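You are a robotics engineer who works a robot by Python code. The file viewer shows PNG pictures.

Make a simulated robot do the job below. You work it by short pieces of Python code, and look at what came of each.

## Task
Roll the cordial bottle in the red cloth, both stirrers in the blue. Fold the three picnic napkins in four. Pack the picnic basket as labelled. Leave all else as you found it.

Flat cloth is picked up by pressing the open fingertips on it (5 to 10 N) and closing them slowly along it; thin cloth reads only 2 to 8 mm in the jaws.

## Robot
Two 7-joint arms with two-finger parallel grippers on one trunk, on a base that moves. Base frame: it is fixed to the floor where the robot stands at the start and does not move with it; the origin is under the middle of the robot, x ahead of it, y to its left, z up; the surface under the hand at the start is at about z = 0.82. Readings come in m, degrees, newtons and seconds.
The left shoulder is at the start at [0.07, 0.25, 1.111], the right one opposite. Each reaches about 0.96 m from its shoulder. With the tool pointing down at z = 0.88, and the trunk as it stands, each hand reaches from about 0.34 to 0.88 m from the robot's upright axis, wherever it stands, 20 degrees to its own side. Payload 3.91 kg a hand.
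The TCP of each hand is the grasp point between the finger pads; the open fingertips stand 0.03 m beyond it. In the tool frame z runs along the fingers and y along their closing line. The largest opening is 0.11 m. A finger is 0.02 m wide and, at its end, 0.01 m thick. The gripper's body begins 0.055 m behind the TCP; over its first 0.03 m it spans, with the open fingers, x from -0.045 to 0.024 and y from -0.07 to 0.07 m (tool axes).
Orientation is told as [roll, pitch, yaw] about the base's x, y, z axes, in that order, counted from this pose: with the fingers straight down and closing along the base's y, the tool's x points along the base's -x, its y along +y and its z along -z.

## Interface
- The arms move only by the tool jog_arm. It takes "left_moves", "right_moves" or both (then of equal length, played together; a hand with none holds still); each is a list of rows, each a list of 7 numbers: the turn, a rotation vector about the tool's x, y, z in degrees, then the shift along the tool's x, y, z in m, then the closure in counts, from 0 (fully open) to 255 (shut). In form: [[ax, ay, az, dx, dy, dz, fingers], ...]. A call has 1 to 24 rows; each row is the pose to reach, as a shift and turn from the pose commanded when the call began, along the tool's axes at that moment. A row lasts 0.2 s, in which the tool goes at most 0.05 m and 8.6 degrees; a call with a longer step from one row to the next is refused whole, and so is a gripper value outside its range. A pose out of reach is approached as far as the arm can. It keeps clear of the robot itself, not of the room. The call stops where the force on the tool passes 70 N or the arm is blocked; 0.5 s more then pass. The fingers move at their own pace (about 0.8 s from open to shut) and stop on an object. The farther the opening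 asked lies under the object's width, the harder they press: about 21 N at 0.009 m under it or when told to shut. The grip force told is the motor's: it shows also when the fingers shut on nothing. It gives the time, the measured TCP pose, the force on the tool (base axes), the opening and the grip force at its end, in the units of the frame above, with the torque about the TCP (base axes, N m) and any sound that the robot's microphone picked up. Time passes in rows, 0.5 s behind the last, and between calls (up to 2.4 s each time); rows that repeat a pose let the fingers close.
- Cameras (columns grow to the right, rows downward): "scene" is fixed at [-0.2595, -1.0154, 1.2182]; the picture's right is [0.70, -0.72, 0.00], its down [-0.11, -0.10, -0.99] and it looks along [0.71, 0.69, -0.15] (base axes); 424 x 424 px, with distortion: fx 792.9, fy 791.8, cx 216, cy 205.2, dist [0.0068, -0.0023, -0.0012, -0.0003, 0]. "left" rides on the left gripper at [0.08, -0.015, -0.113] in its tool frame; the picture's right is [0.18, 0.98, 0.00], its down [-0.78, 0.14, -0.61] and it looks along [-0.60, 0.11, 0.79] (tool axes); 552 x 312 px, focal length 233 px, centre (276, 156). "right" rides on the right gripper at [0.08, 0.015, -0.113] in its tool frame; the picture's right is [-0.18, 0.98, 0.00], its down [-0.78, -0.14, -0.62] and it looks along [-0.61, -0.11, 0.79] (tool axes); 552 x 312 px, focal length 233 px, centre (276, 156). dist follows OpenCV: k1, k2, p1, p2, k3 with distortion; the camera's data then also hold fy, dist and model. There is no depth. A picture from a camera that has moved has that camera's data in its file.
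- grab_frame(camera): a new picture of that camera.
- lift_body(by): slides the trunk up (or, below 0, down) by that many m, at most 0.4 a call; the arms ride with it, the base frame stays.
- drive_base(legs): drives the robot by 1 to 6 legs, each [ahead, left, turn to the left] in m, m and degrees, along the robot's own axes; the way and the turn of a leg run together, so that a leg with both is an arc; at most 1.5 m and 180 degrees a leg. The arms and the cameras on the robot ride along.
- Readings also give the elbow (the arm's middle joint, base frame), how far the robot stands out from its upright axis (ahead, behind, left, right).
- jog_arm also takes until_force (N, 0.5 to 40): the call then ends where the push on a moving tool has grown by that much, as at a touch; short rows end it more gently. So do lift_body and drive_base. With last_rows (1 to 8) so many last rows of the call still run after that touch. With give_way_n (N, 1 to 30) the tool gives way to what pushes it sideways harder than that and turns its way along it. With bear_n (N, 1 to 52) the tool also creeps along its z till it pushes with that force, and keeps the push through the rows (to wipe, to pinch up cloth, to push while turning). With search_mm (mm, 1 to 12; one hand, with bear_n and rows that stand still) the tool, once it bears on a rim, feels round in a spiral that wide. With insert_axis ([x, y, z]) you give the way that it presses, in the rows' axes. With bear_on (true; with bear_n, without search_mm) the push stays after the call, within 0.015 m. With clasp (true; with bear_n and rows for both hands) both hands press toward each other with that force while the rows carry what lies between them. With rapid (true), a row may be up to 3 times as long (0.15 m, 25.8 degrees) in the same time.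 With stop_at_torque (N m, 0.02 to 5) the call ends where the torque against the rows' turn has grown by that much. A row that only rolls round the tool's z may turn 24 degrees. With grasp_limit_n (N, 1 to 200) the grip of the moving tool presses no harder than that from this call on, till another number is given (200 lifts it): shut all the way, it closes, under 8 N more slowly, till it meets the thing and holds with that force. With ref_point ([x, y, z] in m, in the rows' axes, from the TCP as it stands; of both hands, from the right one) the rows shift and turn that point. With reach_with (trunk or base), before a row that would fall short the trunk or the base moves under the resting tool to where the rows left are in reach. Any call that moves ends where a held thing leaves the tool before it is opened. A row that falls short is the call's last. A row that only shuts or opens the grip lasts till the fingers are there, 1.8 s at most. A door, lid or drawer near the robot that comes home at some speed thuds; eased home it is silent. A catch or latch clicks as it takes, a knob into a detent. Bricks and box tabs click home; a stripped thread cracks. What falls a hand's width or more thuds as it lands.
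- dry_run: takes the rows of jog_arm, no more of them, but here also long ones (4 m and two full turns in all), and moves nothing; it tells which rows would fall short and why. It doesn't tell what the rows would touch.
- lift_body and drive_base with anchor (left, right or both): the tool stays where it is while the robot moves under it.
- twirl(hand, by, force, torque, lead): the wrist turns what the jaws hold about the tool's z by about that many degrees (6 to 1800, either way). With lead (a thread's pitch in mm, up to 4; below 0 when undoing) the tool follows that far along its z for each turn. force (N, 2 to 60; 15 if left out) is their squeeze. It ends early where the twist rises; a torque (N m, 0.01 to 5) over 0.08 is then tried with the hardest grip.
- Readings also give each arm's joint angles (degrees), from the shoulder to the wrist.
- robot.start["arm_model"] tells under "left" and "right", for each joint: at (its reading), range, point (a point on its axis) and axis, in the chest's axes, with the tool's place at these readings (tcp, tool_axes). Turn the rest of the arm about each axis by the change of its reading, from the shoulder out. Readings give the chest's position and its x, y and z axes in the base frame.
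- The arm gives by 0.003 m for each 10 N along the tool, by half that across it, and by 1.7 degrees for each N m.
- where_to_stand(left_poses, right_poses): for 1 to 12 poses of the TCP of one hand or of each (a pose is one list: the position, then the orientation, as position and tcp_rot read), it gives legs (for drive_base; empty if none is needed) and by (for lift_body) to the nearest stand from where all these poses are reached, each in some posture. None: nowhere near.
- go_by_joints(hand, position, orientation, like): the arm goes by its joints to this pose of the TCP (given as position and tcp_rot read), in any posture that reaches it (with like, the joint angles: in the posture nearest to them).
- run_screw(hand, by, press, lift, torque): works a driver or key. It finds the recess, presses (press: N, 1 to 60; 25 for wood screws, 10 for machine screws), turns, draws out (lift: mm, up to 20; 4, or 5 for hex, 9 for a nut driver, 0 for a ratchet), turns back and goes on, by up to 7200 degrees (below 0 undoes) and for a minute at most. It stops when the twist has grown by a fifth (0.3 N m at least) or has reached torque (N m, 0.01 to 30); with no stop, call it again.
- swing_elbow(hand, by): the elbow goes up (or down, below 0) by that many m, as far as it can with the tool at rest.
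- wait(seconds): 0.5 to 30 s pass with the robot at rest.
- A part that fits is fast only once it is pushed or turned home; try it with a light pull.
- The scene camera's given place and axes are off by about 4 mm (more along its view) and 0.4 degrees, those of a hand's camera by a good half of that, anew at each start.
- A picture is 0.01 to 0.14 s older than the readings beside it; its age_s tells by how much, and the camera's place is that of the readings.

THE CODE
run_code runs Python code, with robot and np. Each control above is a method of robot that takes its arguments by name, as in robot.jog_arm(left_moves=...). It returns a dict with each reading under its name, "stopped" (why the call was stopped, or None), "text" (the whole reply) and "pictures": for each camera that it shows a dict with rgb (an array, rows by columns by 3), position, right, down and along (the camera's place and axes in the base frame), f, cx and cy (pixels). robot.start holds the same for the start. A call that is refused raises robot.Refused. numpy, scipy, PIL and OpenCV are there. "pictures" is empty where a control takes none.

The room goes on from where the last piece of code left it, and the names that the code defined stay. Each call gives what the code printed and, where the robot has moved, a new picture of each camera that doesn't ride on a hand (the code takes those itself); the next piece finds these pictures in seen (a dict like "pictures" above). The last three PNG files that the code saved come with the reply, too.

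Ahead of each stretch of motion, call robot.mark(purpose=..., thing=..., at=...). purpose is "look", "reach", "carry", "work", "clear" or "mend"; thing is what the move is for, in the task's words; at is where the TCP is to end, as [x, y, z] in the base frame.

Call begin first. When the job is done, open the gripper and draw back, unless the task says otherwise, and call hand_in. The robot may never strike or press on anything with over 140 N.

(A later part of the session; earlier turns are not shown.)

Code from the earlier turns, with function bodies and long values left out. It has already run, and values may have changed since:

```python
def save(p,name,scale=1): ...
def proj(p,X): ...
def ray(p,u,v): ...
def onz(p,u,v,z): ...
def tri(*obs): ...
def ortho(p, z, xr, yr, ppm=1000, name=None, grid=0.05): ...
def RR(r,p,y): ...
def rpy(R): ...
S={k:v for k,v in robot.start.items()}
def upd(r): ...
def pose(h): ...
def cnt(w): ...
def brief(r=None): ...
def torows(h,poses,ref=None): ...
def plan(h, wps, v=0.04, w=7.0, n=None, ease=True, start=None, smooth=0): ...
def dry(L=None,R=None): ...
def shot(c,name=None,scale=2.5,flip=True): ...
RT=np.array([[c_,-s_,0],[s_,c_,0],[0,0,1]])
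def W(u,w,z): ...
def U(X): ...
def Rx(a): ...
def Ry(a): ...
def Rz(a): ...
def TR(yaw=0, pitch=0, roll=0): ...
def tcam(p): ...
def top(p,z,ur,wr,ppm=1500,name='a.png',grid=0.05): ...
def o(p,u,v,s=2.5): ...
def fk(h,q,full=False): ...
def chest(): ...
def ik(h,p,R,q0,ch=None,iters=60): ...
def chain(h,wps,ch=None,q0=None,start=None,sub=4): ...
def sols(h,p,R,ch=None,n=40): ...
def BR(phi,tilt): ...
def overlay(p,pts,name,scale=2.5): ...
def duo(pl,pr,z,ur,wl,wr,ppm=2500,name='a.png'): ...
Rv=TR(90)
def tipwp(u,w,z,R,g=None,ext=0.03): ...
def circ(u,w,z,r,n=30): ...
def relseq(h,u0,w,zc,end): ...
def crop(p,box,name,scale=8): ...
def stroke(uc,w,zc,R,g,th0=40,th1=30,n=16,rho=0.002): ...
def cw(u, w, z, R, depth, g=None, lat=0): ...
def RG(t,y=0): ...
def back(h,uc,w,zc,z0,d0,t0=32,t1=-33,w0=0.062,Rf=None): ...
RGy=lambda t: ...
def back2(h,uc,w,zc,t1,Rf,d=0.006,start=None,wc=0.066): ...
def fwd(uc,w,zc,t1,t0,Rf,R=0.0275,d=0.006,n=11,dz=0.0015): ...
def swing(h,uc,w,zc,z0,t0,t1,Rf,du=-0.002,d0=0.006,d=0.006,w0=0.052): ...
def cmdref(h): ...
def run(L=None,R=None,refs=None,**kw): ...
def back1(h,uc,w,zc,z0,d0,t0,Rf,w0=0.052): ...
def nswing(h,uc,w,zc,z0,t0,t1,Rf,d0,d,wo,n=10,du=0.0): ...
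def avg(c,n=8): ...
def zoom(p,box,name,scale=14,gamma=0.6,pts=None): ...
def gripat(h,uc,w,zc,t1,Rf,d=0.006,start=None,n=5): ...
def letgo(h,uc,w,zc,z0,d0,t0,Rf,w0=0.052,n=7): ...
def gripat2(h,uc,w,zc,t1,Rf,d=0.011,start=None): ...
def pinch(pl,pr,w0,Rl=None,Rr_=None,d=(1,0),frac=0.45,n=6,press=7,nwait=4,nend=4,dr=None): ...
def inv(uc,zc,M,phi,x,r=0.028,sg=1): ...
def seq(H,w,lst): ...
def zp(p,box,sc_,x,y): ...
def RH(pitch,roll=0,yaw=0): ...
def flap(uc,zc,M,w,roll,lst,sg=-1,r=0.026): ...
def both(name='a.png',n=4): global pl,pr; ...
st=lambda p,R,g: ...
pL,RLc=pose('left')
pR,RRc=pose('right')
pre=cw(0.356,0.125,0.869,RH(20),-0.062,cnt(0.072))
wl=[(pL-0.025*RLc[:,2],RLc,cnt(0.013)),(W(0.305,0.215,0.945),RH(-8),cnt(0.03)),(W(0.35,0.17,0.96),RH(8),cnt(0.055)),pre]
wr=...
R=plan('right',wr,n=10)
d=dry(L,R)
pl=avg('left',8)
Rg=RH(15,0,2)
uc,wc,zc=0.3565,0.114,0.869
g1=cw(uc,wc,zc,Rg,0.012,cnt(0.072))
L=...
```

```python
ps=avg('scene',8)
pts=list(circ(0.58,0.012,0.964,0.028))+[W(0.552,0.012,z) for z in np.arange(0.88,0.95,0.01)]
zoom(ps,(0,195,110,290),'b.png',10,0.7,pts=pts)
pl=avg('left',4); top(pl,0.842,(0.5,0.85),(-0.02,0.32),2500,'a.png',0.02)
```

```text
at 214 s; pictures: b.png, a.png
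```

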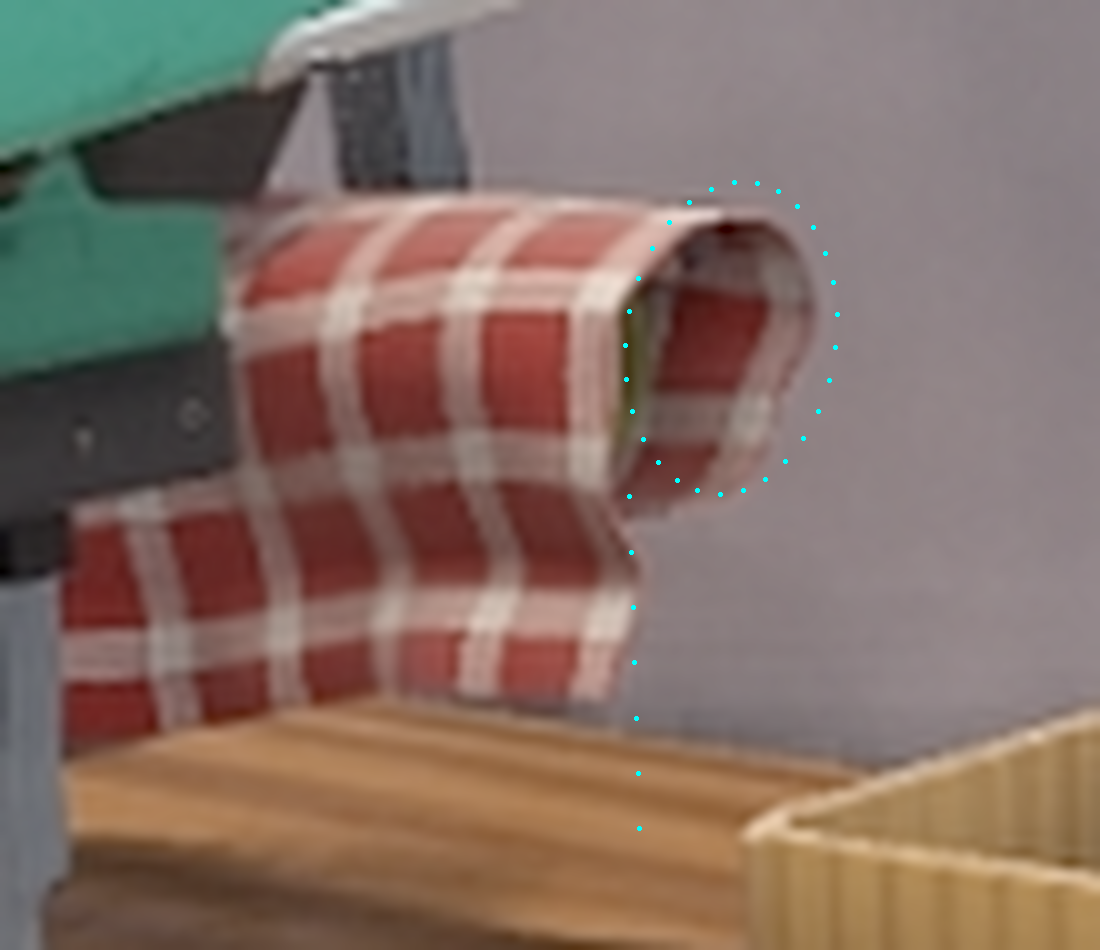

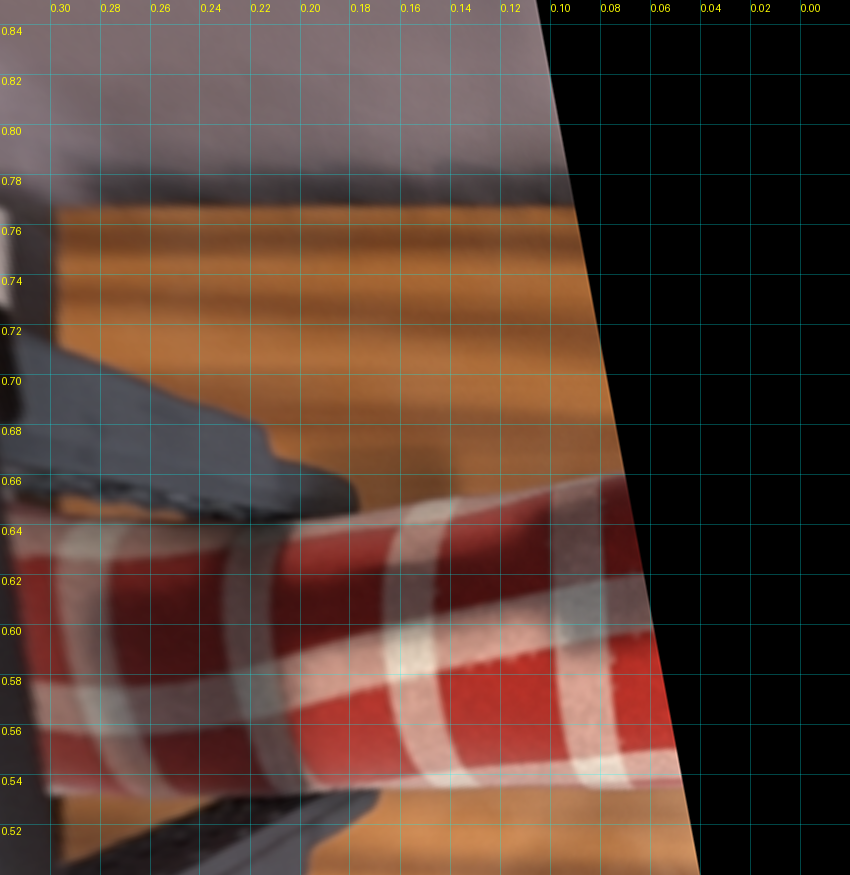

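```python
w_=0.122
wl=[cw(0.68,w_,0.945,RH(-11),0.012,255),cw(0.705,w_,0.921,RH(-13),0.012,255),cw(0.68,w_,0.898,RH(-15),0.012,255),cw(0.658,w_,0.880,RH(-16),0.012,255),cw(0.645,w_,0.8705,RH(-17),0.012,255)]
robot.mark(purpose='work',thing='red roll: tuck its tail under',at=list(wl[-1][0]))
L=plan('left',wl[:2],n=4,ease=False); L+=plan('left',wl[2:],n=6,start=wl[1])
d=dry(L,None)
if 'every row' in d['text']:
    r=run(L,None); 
    ps=avg('scene',6); zoom(ps,(20,225,130,310),'b.png',10,0.7)
    both()
```

```text
every row is in reach
t 216.3 stopped: None
  left [0.5978, 0.2602, 0.8892] [-17.2, -0.1, 102.6] F [2.0, -0.2, 3.9] T [0.04, -0.07, -0.06] open 0.0521 ff 21.2 j [101.9, 18.6, -117.8, 70.4, -84.8, 60.4, -38.7] elb [0.2321, 0.4239, 1.182]
  right [0.2835, -0.038, 0.9499] [-0.1, 0.2, 102.4] F [0.7, -0.5, 0.2] T [0.07, 0.1, -0.01] open 0.034 ff 0.1 j [107.6, 35.1, -102.7, 131.1, 99.1, -79.1, 4.1] elb [0.3632, -0.3929, 1.21]
at 217 s; pictures: scene, b.png, a.png
```

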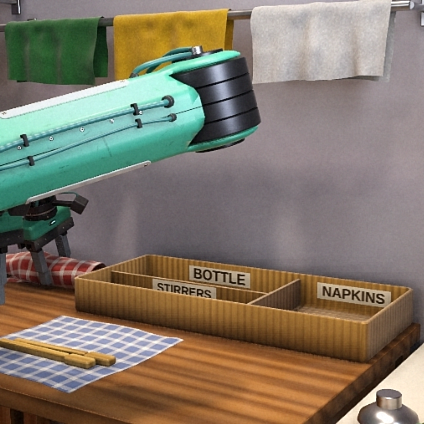

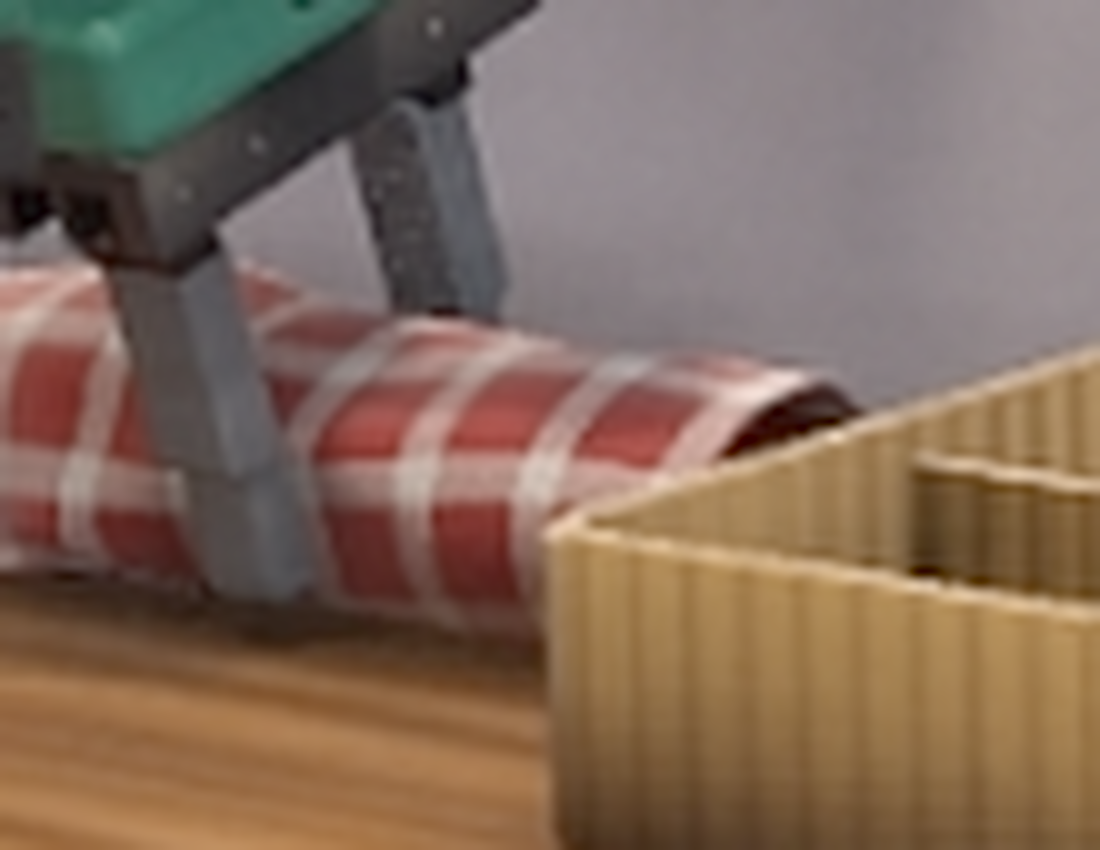

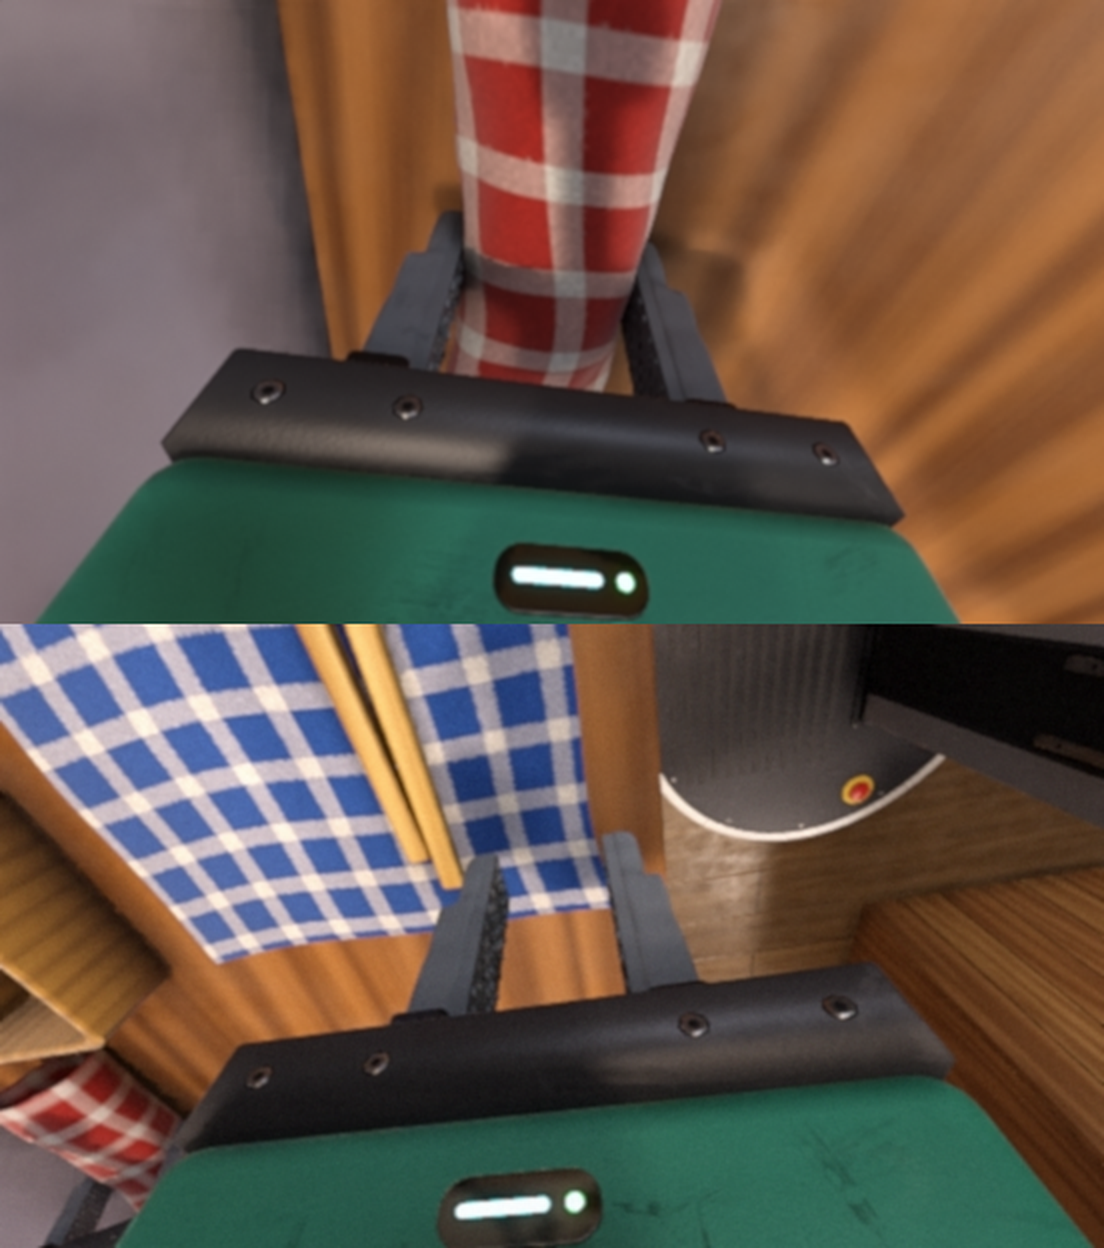

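```python
pL,RLc=pose('left')
robot.mark(purpose='clear',thing='red roll with the bottle',at=list(pL+[0,0,0.12]))
r=run([(pL+np.array([0,0,0.0008]),RLc,255),(pL+np.array([0,0,0.0008]),RLc,cnt(0.076))],None,quiet=True)
r=upd(robot.lift_body(by=0.12)); brief(r); print(S['chest position'])
both()
```

```text
t 219.4 stopped: None
  left [0.5979, 0.2596, 1.0067] [-17.0, -0.1, 102.6] F [-0.2, 0.0, 0.2] T [0.0, -0.01, -0.01] open 0.0759 ff 0.2 j [102.2, 18.5, -118.3, 70.5, -84.4, 60.2, -38.6] elb [0.2321, 0.423, 1.3021]
  right [0.2844, -0.038, 1.0688] [0.0, 0.2, 102.4] F [0.4, -0.4, 0.1] T [0.07, 0.07, 0.0] open 0.034 ff 0.0 j [108.4, 35.0, -103.4, 131.2, 99.5, -78.5, 4.0] elb [0.3618, -0.3919, 1.333]
[-0.1191, -0.0271, 1.2298]
at 219 s; pictures: scene, a.png
```

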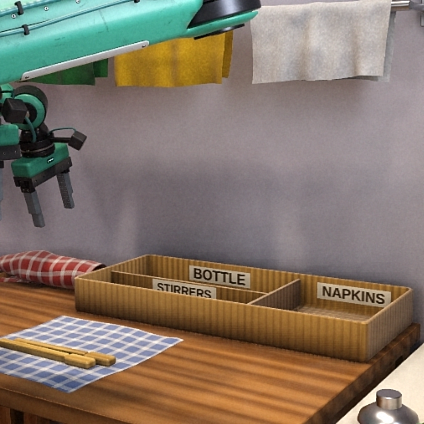

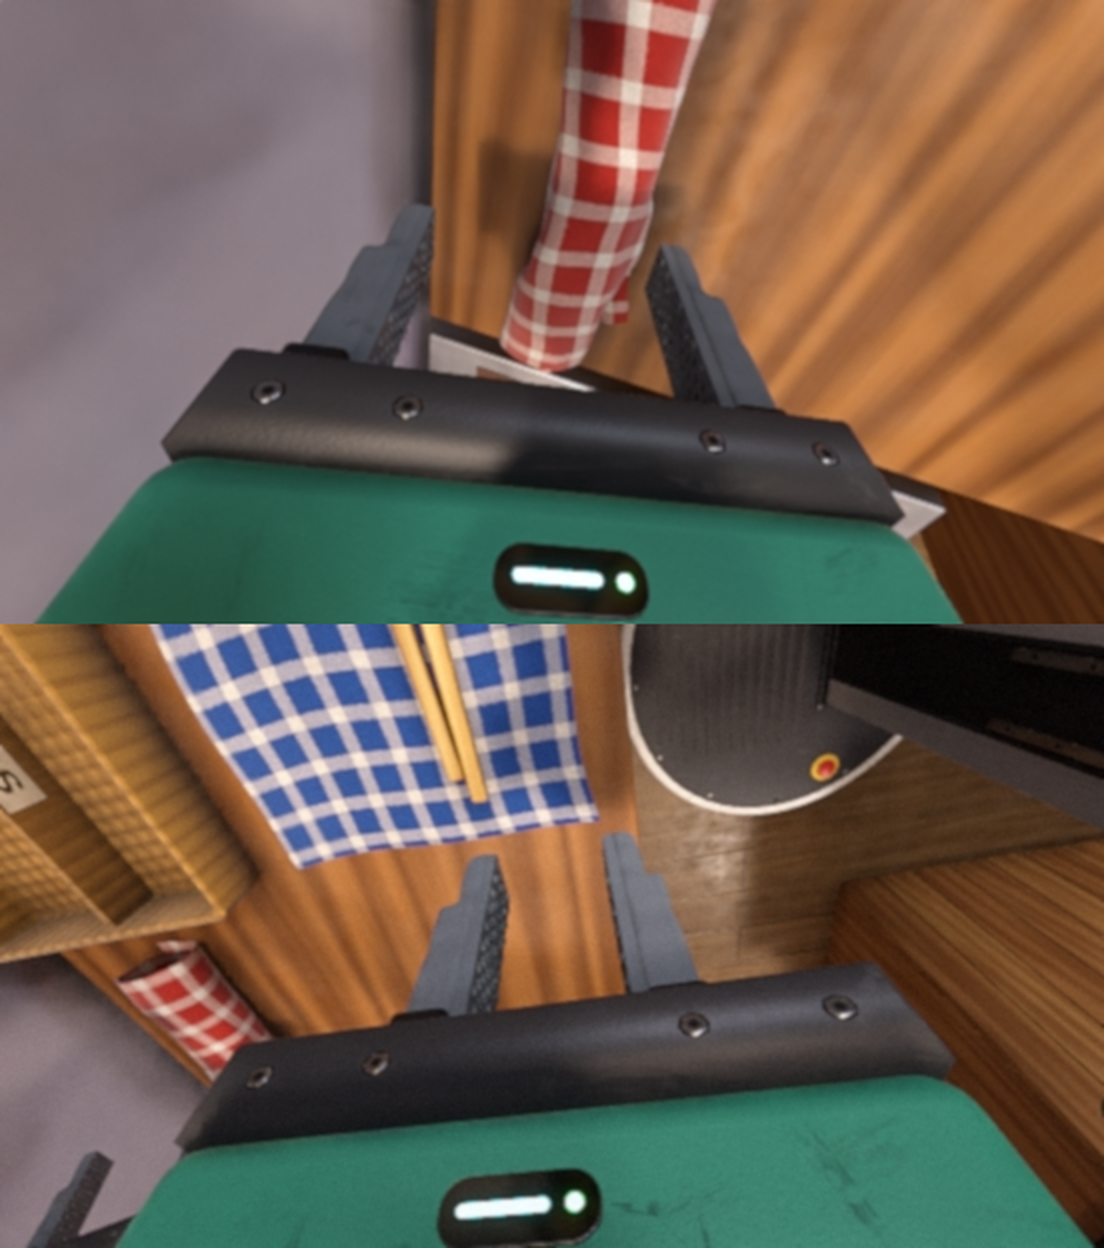

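```python
pr=avg('right',8); pl=avg('left',8); ps=avg('scene',8)
top(pr,0.840,(0.21,0.55),(-0.31,0.0),3000,'a.png',0.02)
top(pl,0.868,(0.56,0.74),(0.02,0.32),3000,'b.png',0.02)
top(ps,0.840,(0.21,0.55),(-0.31,0.0),3000,'c.png',0.02)
```

```text
at 219 s; pictures: a.png, b.png, c.png
```

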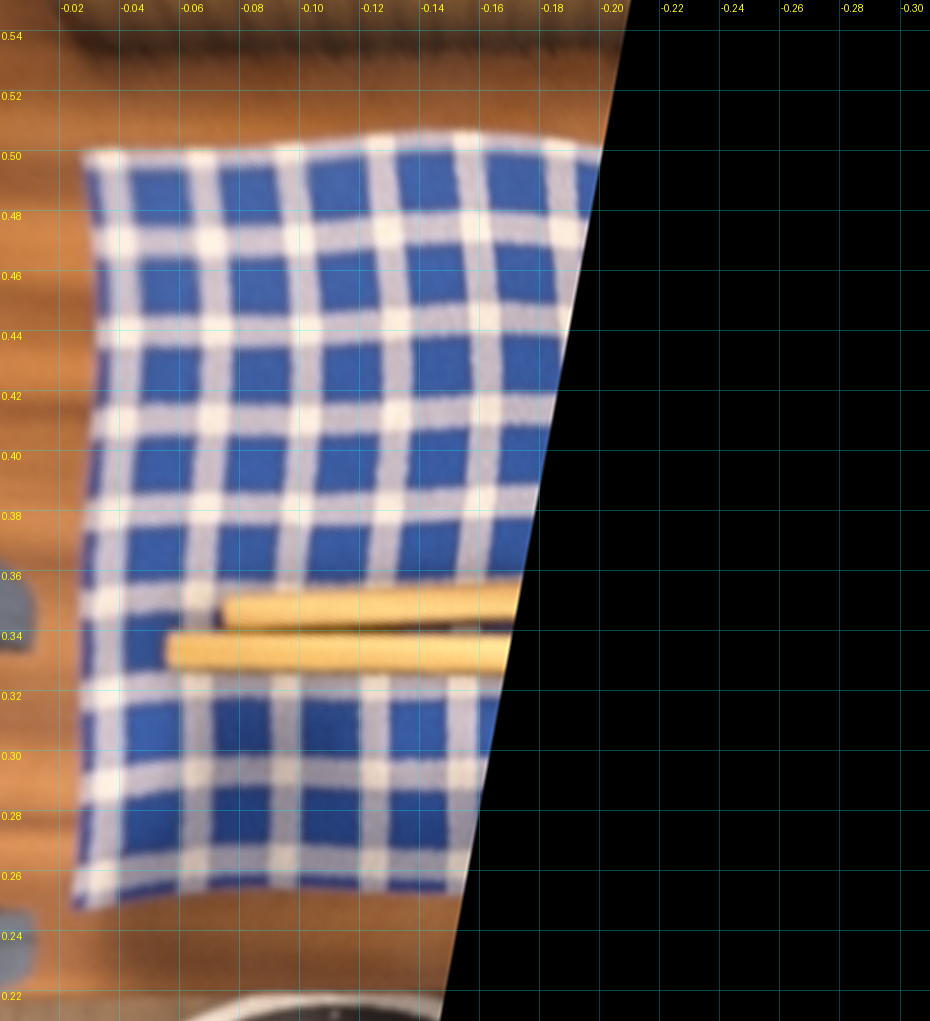

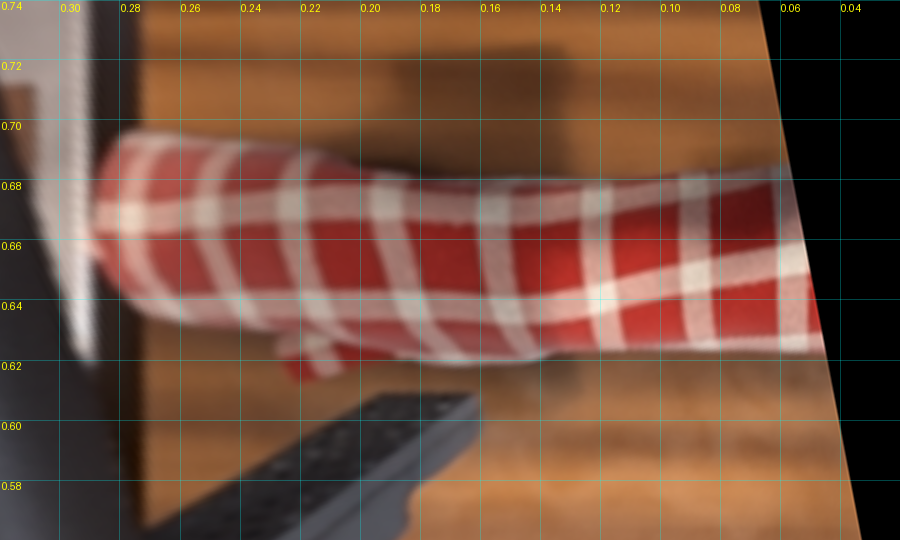

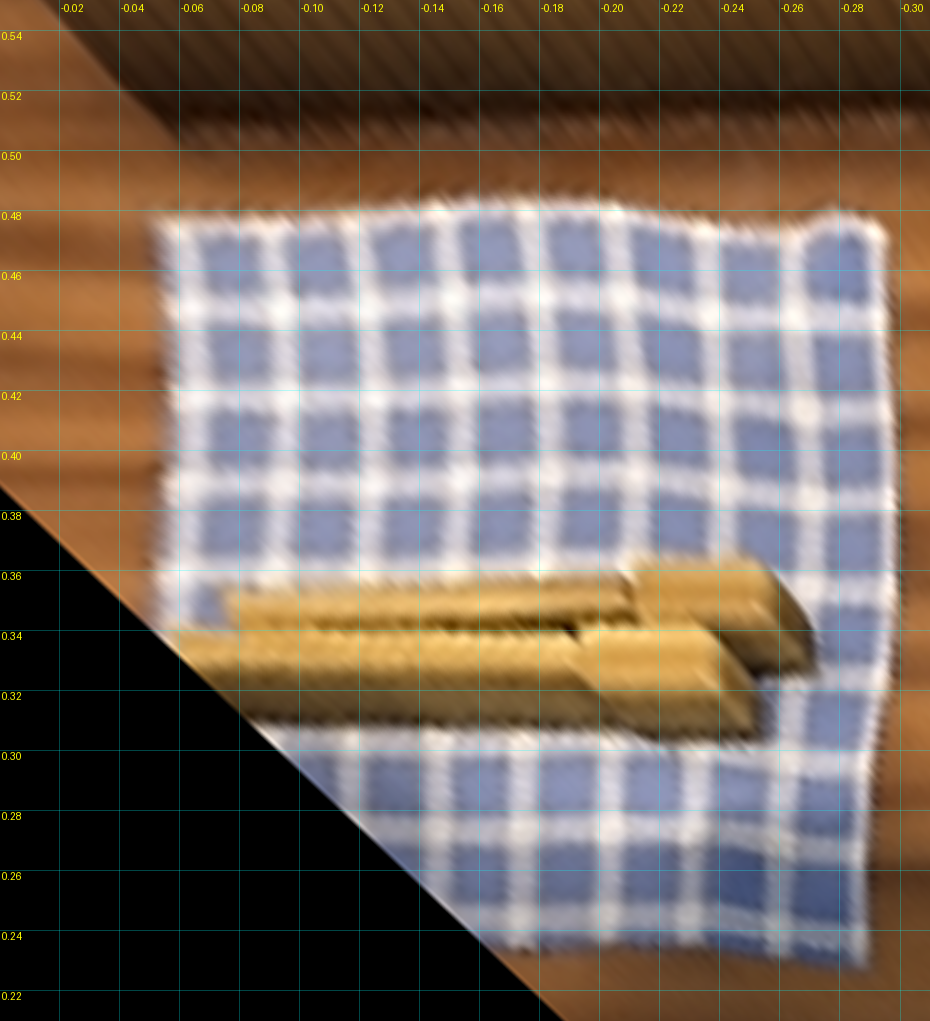

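```python
gl=(W(0.279,-0.063,0.893),Rv,cnt(0.034)); gr=(W(0.273,-0.248,0.890),Rv,cnt(0.034))
L=plan('left',[(W(0.45,0.04,0.985),RH(-6),cnt(0.05)),(W(0.30,-0.052,0.925),Rv,cnt(0.034)),gl],n=14,smooth=2)
R=plan('right',[(W(0.272,-0.225,0.98),Rv,cnt(0.034)),gr],n=14,smooth=2)
print([(round(U(a[0])[0]-U(b[0])[0],2),round(U(a[0])[1]-U(b[0])[1],3)) for a,b in zip(L,R)])
d=dry(L,R)
if 'every row' in d['text']:
    robot.mark(purpose='reach',thing='blue cloth near edge',at=list(gl[0]))
    r=run(L,R); both()
    duo(pl,pr,0.841,(0.22,0.42),(-0.17,0.0),(-0.31,-0.14),3200,'c.png')
```

```text
[(np.float64(0.35), np.float64(0.223)), (np.float64(0.32), np.float64(0.225)), (np.float64(0.29), np.float64(0.228)), (np.float64(0.26), np.float64(0.23)), (np.float64(0.23), np.float64(0.232)), (np.float64(0.19), np.float64(0.234)), (np.float64(0.16), np.float64(0.234)), (np.float64(0.14), np.float64(0.231)), (np.float64(0.11), np.float64(0.224)), (np.float64(0.08), np.float64(0.213)), (np.float64(0.05), np.float64(0.202)), (np.float64(0.03), np.float64(0.193)), (np.float64(0.02), np.float64(0.188)), (np.float64(0.01), np.float64(0.185))]
every row is in reach
t 223.6 stopped: None
  left [0.2871, -0.0013, 0.8948] [0.2, -0.1, 103.1] F [-0.1, -0.1, -0.1] T [0.01, -0.03, 0.0] open 0.0333 ff 0.1 j [98.1, 1.9, -120.4, 108.8, -91.8, 59.0, 15.3] elb [0.276, 0.3161, 1.2778]
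  right [0.3211, -0.1816, 0.8914] [-0.2, 0.0, 102.7] F [0.7, -0.5, 0.2] T [0.07, 0.1, -0.01] open 0.034 ff 0.1 j [91.9, 56.9, -120.5, 130.8, 70.5, -67.8, -12.1] elb [0.299, -0.5207, 1.229]
at 224 s; pictures: scene, a.png, c.png
```

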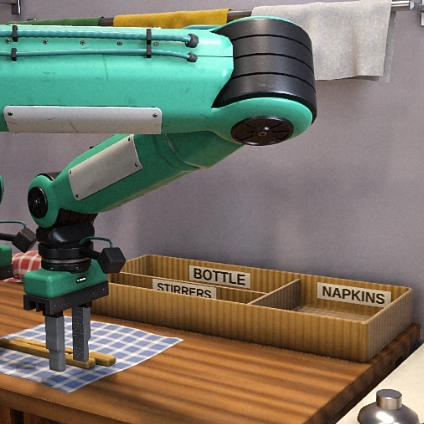

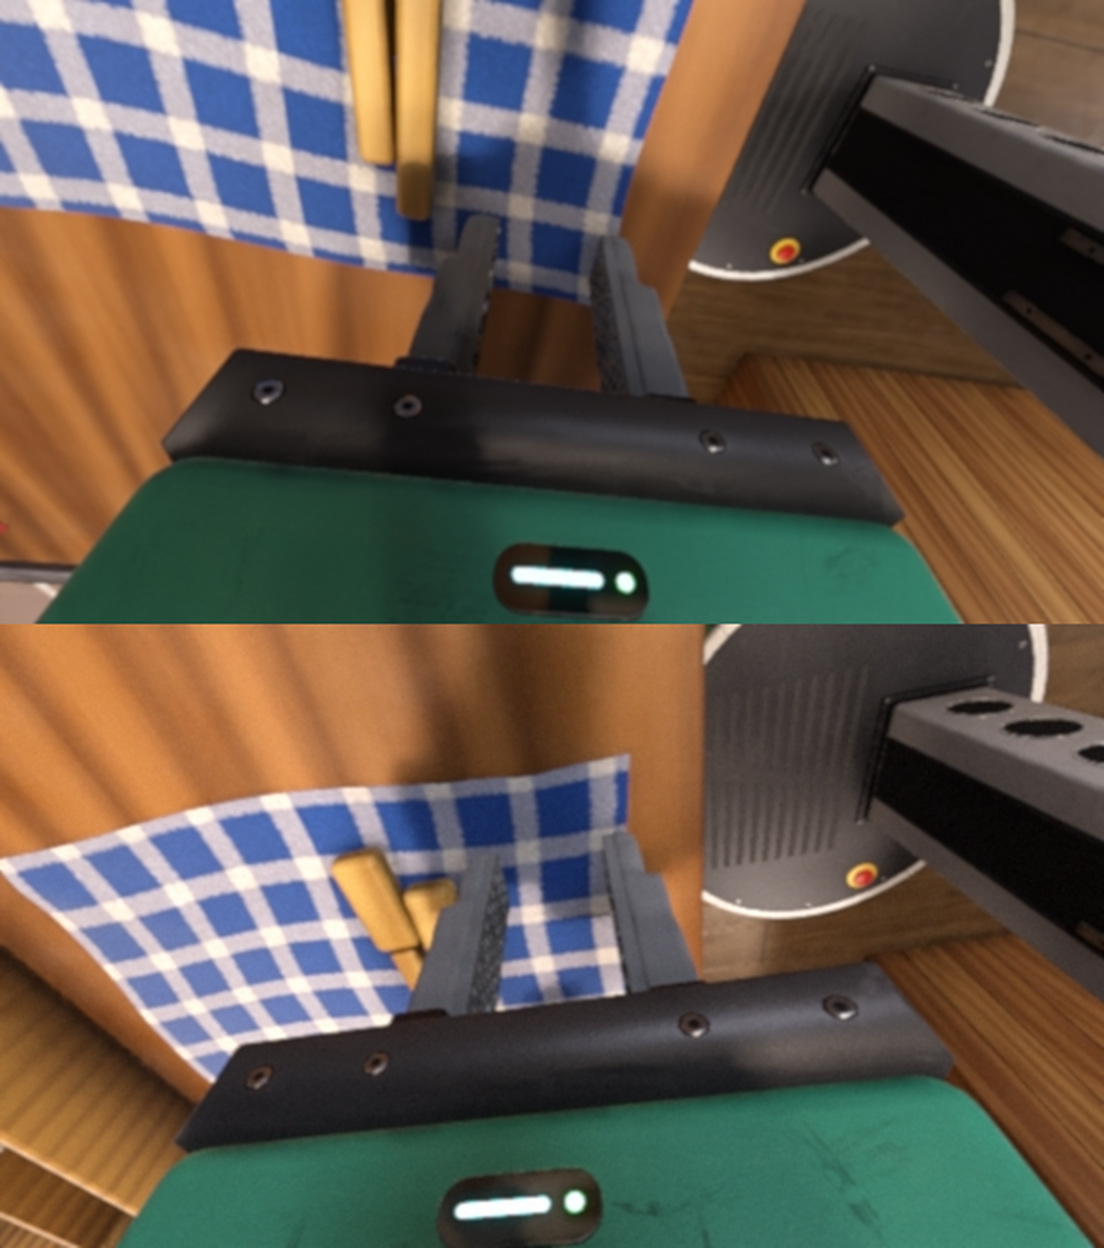

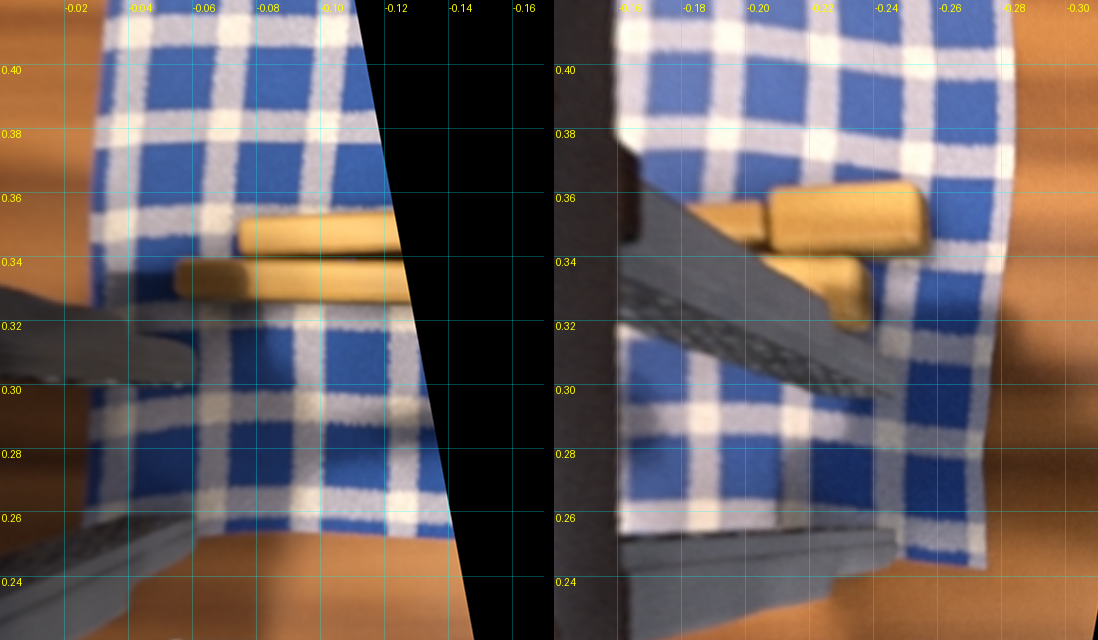

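```python
robot.mark(purpose='reach',thing='blue cloth near edge',at=list(W(0.29,-0.058,0.873)))
a=(0.275,-0.058); b=(0.268,-0.248)
r=run([(W(*a,0.882),Rv,cnt(0.034)),(W(*a,0.8745),Rv,cnt(0.034))],[(W(*b,0.879),Rv,cnt(0.034)),(W(*b,0.8715),Rv,cnt(0.034))],quiet=True)
print(S['left_contact_force'],S['right_contact_force'])
r=pinch((*a,0.8735),(*b,0.8705),0.034,d=(1,0),nwait=3)
both()
```

```text
[0.0, -0.3, -0.4] [0.8, -0.4, 0.1]
t 227.1 stopped: None
  left [0.296, 0.0062, 0.8728] [-0.1, -0.1, 102.4] F [-1.7, -0.1, 6.9] T [-0.03, 0.05, 0.0] open 0.002 ff 21.1 j [96.4, 1.9, -122.7, 106.5, -93.3, 57.1, 13.2] elb [0.277, 0.317, 1.266]
  right [0.3309, -0.1784, 0.8689] [0.2, 0.2, 102.6] F [-0.4, -1.7, 7.8] T [-0.02, 0.11, -0.01] open 0.002 ff 20.8 j [89.2, 55.0, -120.6, 127.1, 69.5, -66.1, -13.0] elb [0.3069, -0.512, 1.2181]
at 227 s; pictures: scene, a.png
```

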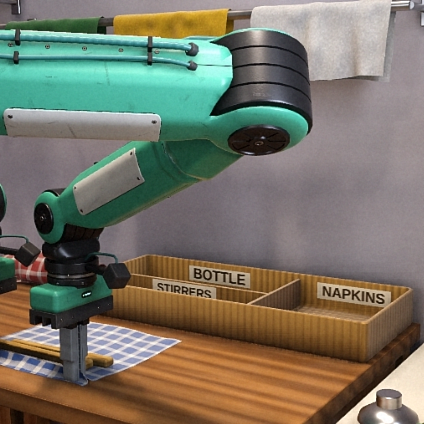

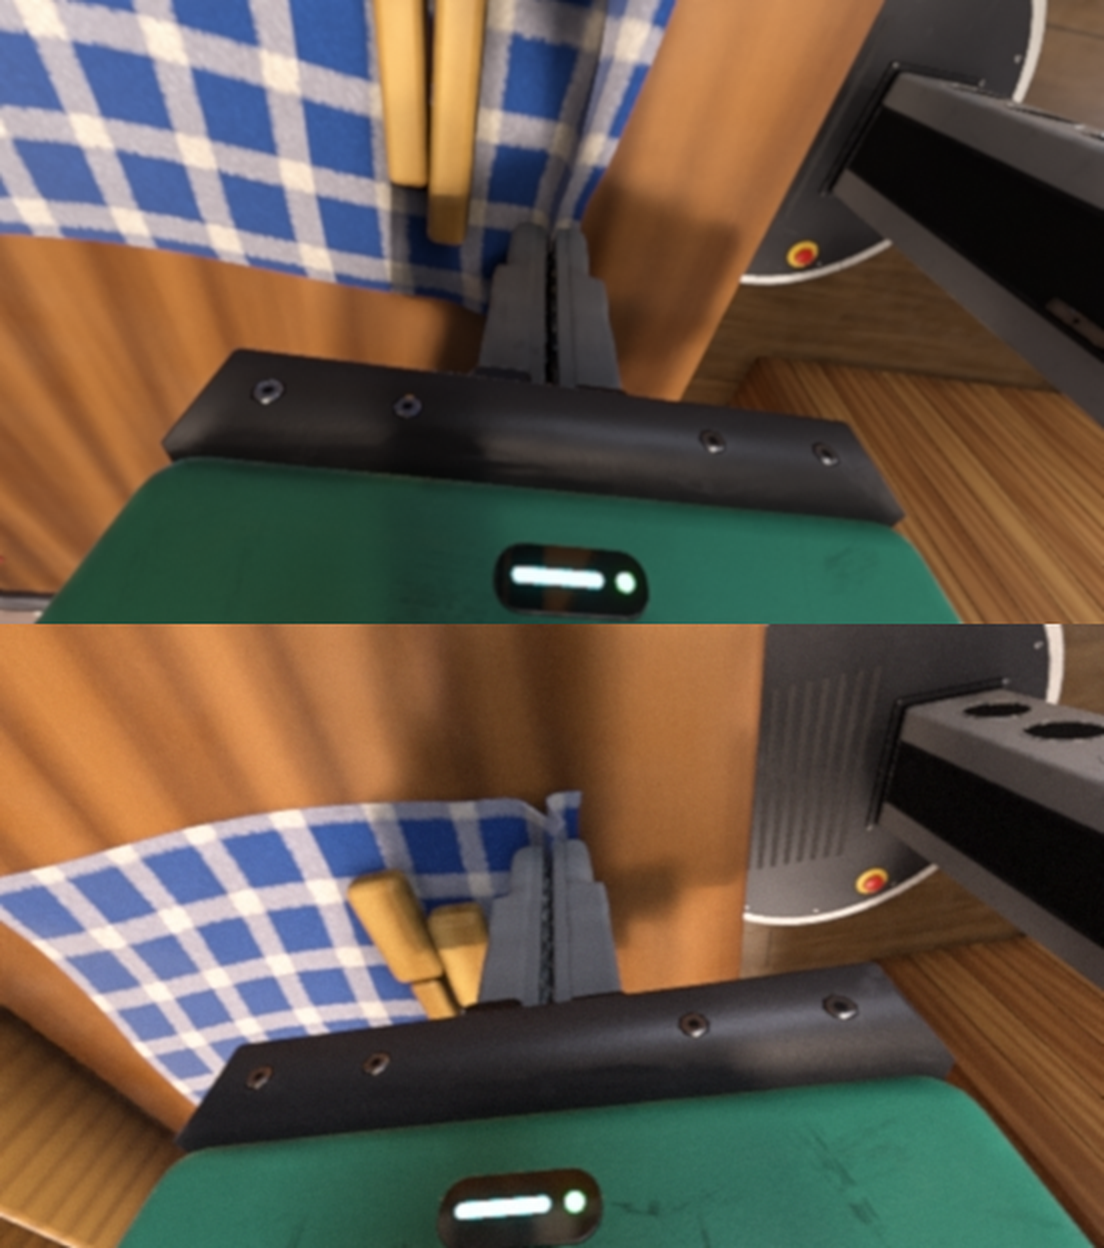

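```python
tl=[(0.296,0.858,0),(0.308,0.870,8),(0.324,0.875,18),(0.338,0.872,27),(0.347,0.866,33)]
wl=[tipwp(u,-0.058,z,RH(t),255) for u,z,t in tl]; wr=[tipwp(u-0.008,-0.249,z-0.003,RH(t),255) for u,z,t in tl]
L=plan('left',wl,n=7); R=plan('right',wr,n=7)
d=dry(L,R)
if 'every row' in d['text']:
    robot.mark(purpose='work',thing='blue cloth round the stirrers',at=list(wl[-1][0]))
    r=run(L,R); both()
```

```text
every row is in reach
t 229.0 stopped: None
  left [0.3668, 0.0241, 0.8917] [32.6, -0.1, 103.0] F [0.0, -1.6, -0.2] T [0.04, -0.08, 0.0] open 0.002 ff 20.6 j [85.6, 4.7, -111.2, 76.8, -58.1, 80.1, -25.9] elb [0.2732, 0.3341, 1.1932]
  right [0.4014, -0.1651, 0.8887] [32.9, -0.5, 102.8] F [0.6, 1.1, -0.2] T [0.05, 0.08, -0.02] open 0.002 ff 20.9 j [88.5, 43.3, -115.3, 96.7, 112.0, -84.7, -42.7] elb [0.3529, -0.443, 1.2149]
at 229 s; pictures: scene, a.png
```

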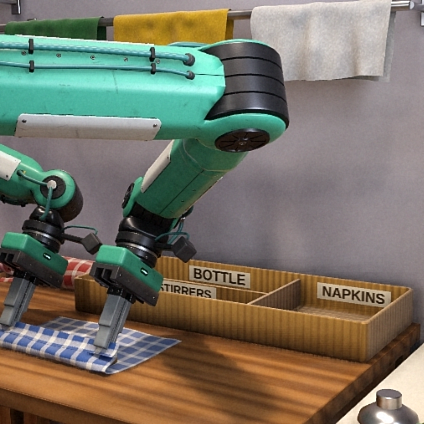

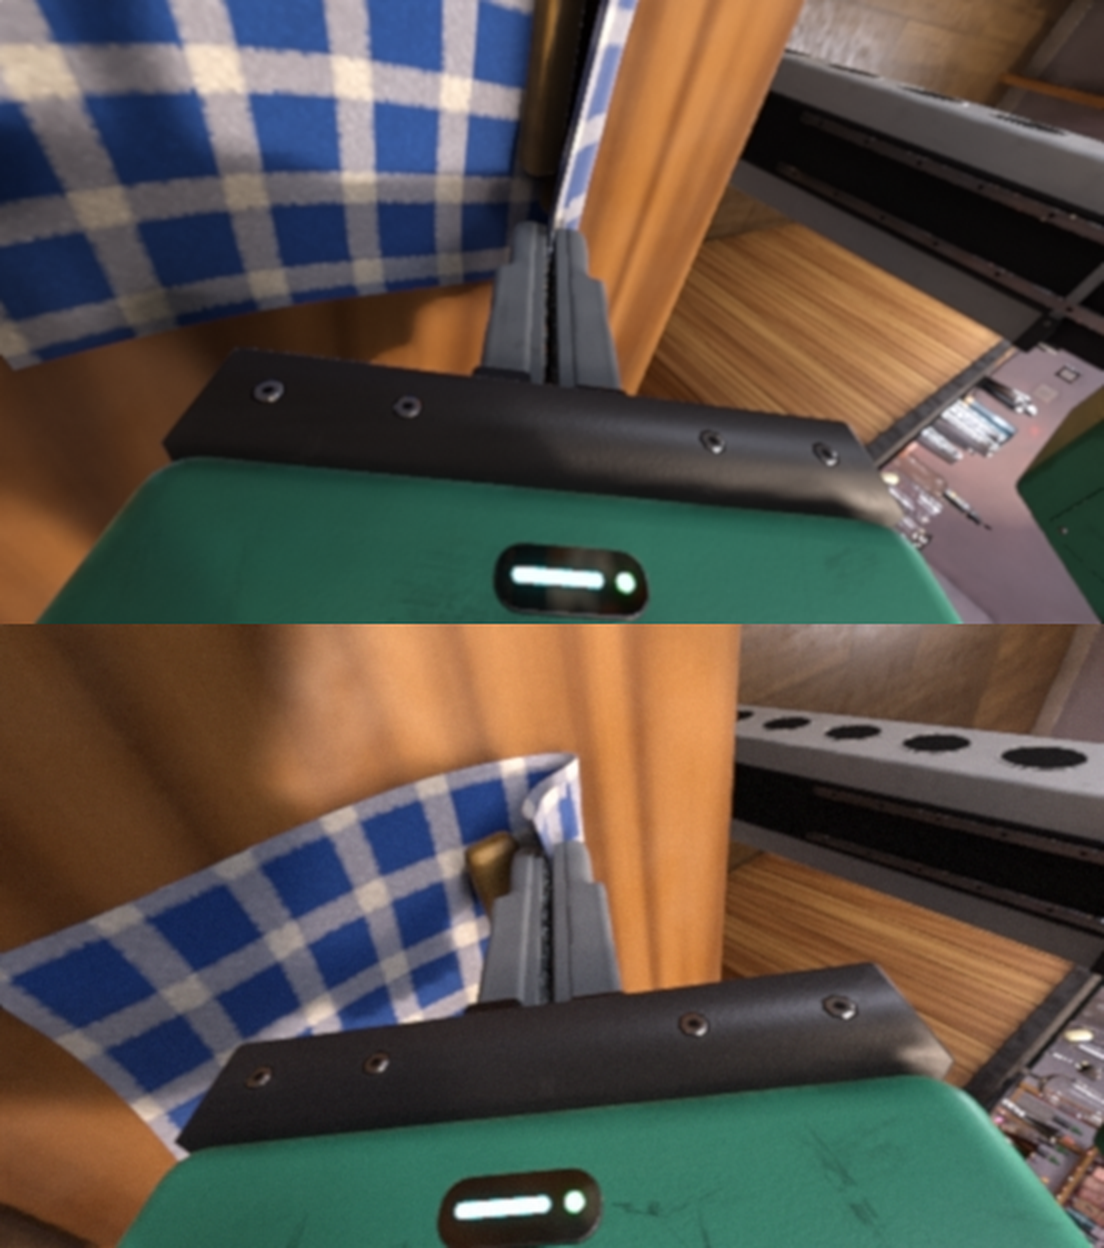

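```python
pr=avg('right',8); ps=avg('scene',8)
pts=[W(u,-0.276,0.841) for u in np.arange(0.29,0.38,0.01)]
zoom(pr,(210,45,320,145),'a.png',10,0.7,pts=pts)
zoom(ps,(0,300,190,385),'b.png',7,0.8)
```

```text
at 229 s; pictures: a.png, b.png
```

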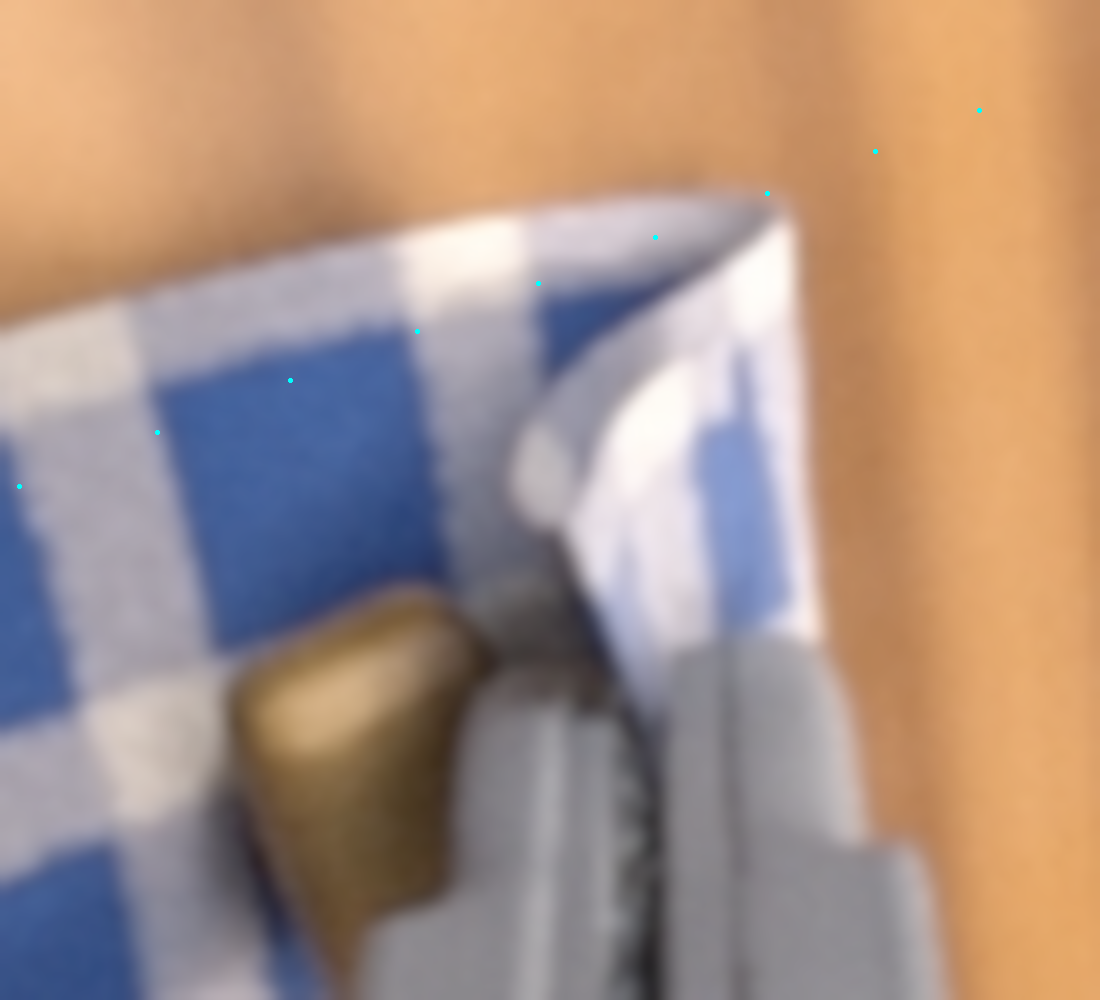

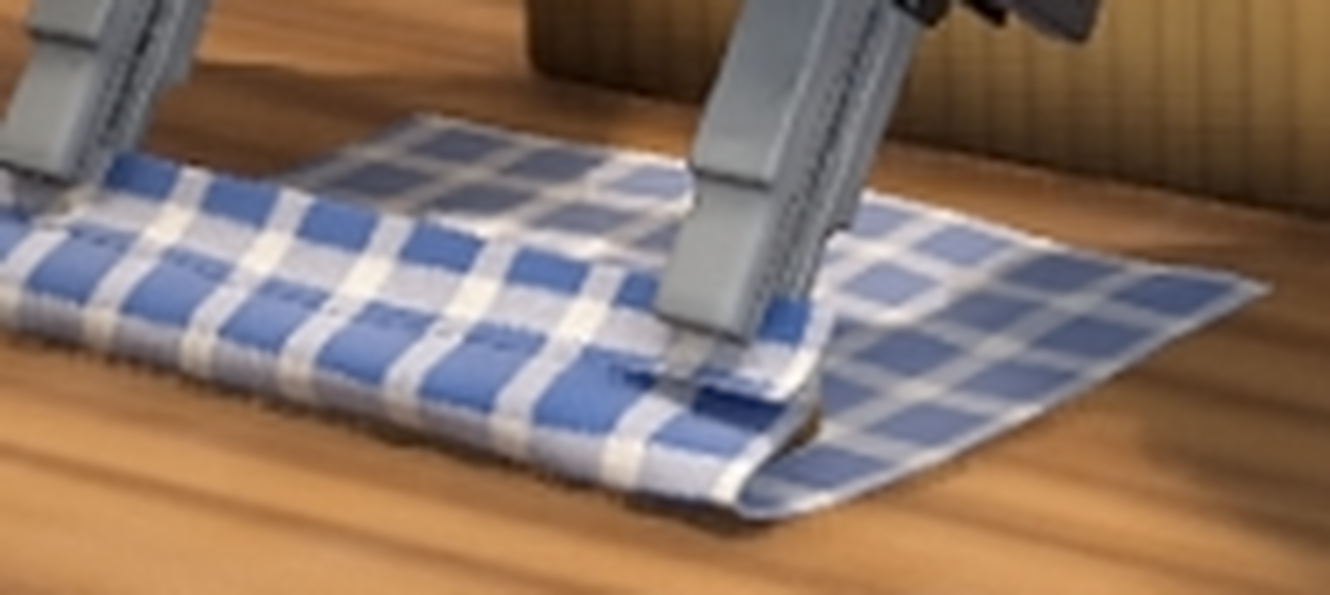

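```python
robot.mark(purpose='clear',thing='blue cloth near edge',at=list(W(0.479,-0.058,0.89)))
a=tipwp(0.352,-0.0585,0.867,RH(37),255); b=tipwp(0.344,-0.2485,0.864,RH(37),255)
r=run([a,(a[0],a[1],cnt(0.013))],[b,(b[0],b[1],cnt(0.013))],quiet=True)
wl=[tipwp(0.376,-0.0585,0.884,RH(37),cnt(0.013)),(W(0.44,-0.058,0.912),RH(18),cnt(0.026)),(W(0.479,-0.058,0.890),Rv,cnt(0.034))]
wr=[tipwp(0.368,-0.2485,0.881,RH(37),cnt(0.013)),(W(0.432,-0.249,0.909),RH(18),cnt(0.026)),(W(0.471,-0.25,0.887),Rv,cnt(0.034))]
robot.mark(purpose='reach',thing='blue cloth far edge',at=list(wl[-1][0]))
L=plan('left',wl,n=8); R=plan('right',wr,n=8)
r=run(L,R); both()
duo(pl,pr,0.841,(0.29,0.53),(-0.17,0.0),(-0.31,-0.14),3200,'c.png')
ps=avg('scene',6); zoom(ps,(0,300,190,385),'b.png',7,0.8)
```

```text
t 232.1 stopped: None
  left [0.4807, 0.0482, 0.8896] [0.2, -0.2, 102.6] F [-0.5, 0.1, -0.3] T [-0.01, -0.06, 0.01] open 0.0337 ff 0.1 j [92.7, 2.2, -117.7, 75.2, -79.7, 64.3, -20.3] elb [0.278, 0.3181, 1.2411]
  right [0.5144, -0.1404, 0.8873] [0.3, -0.3, 102.8] F [0.6, -0.2, 0.3] T [0.04, 0.09, 0.0] open 0.034 ff 0.0 j [91.9, 42.9, -115.5, 95.9, 89.0, -65.6, -37.0] elb [0.355, -0.4401, 1.2329]
at 232 s; pictures: scene, a.png, c.png, b.png
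```

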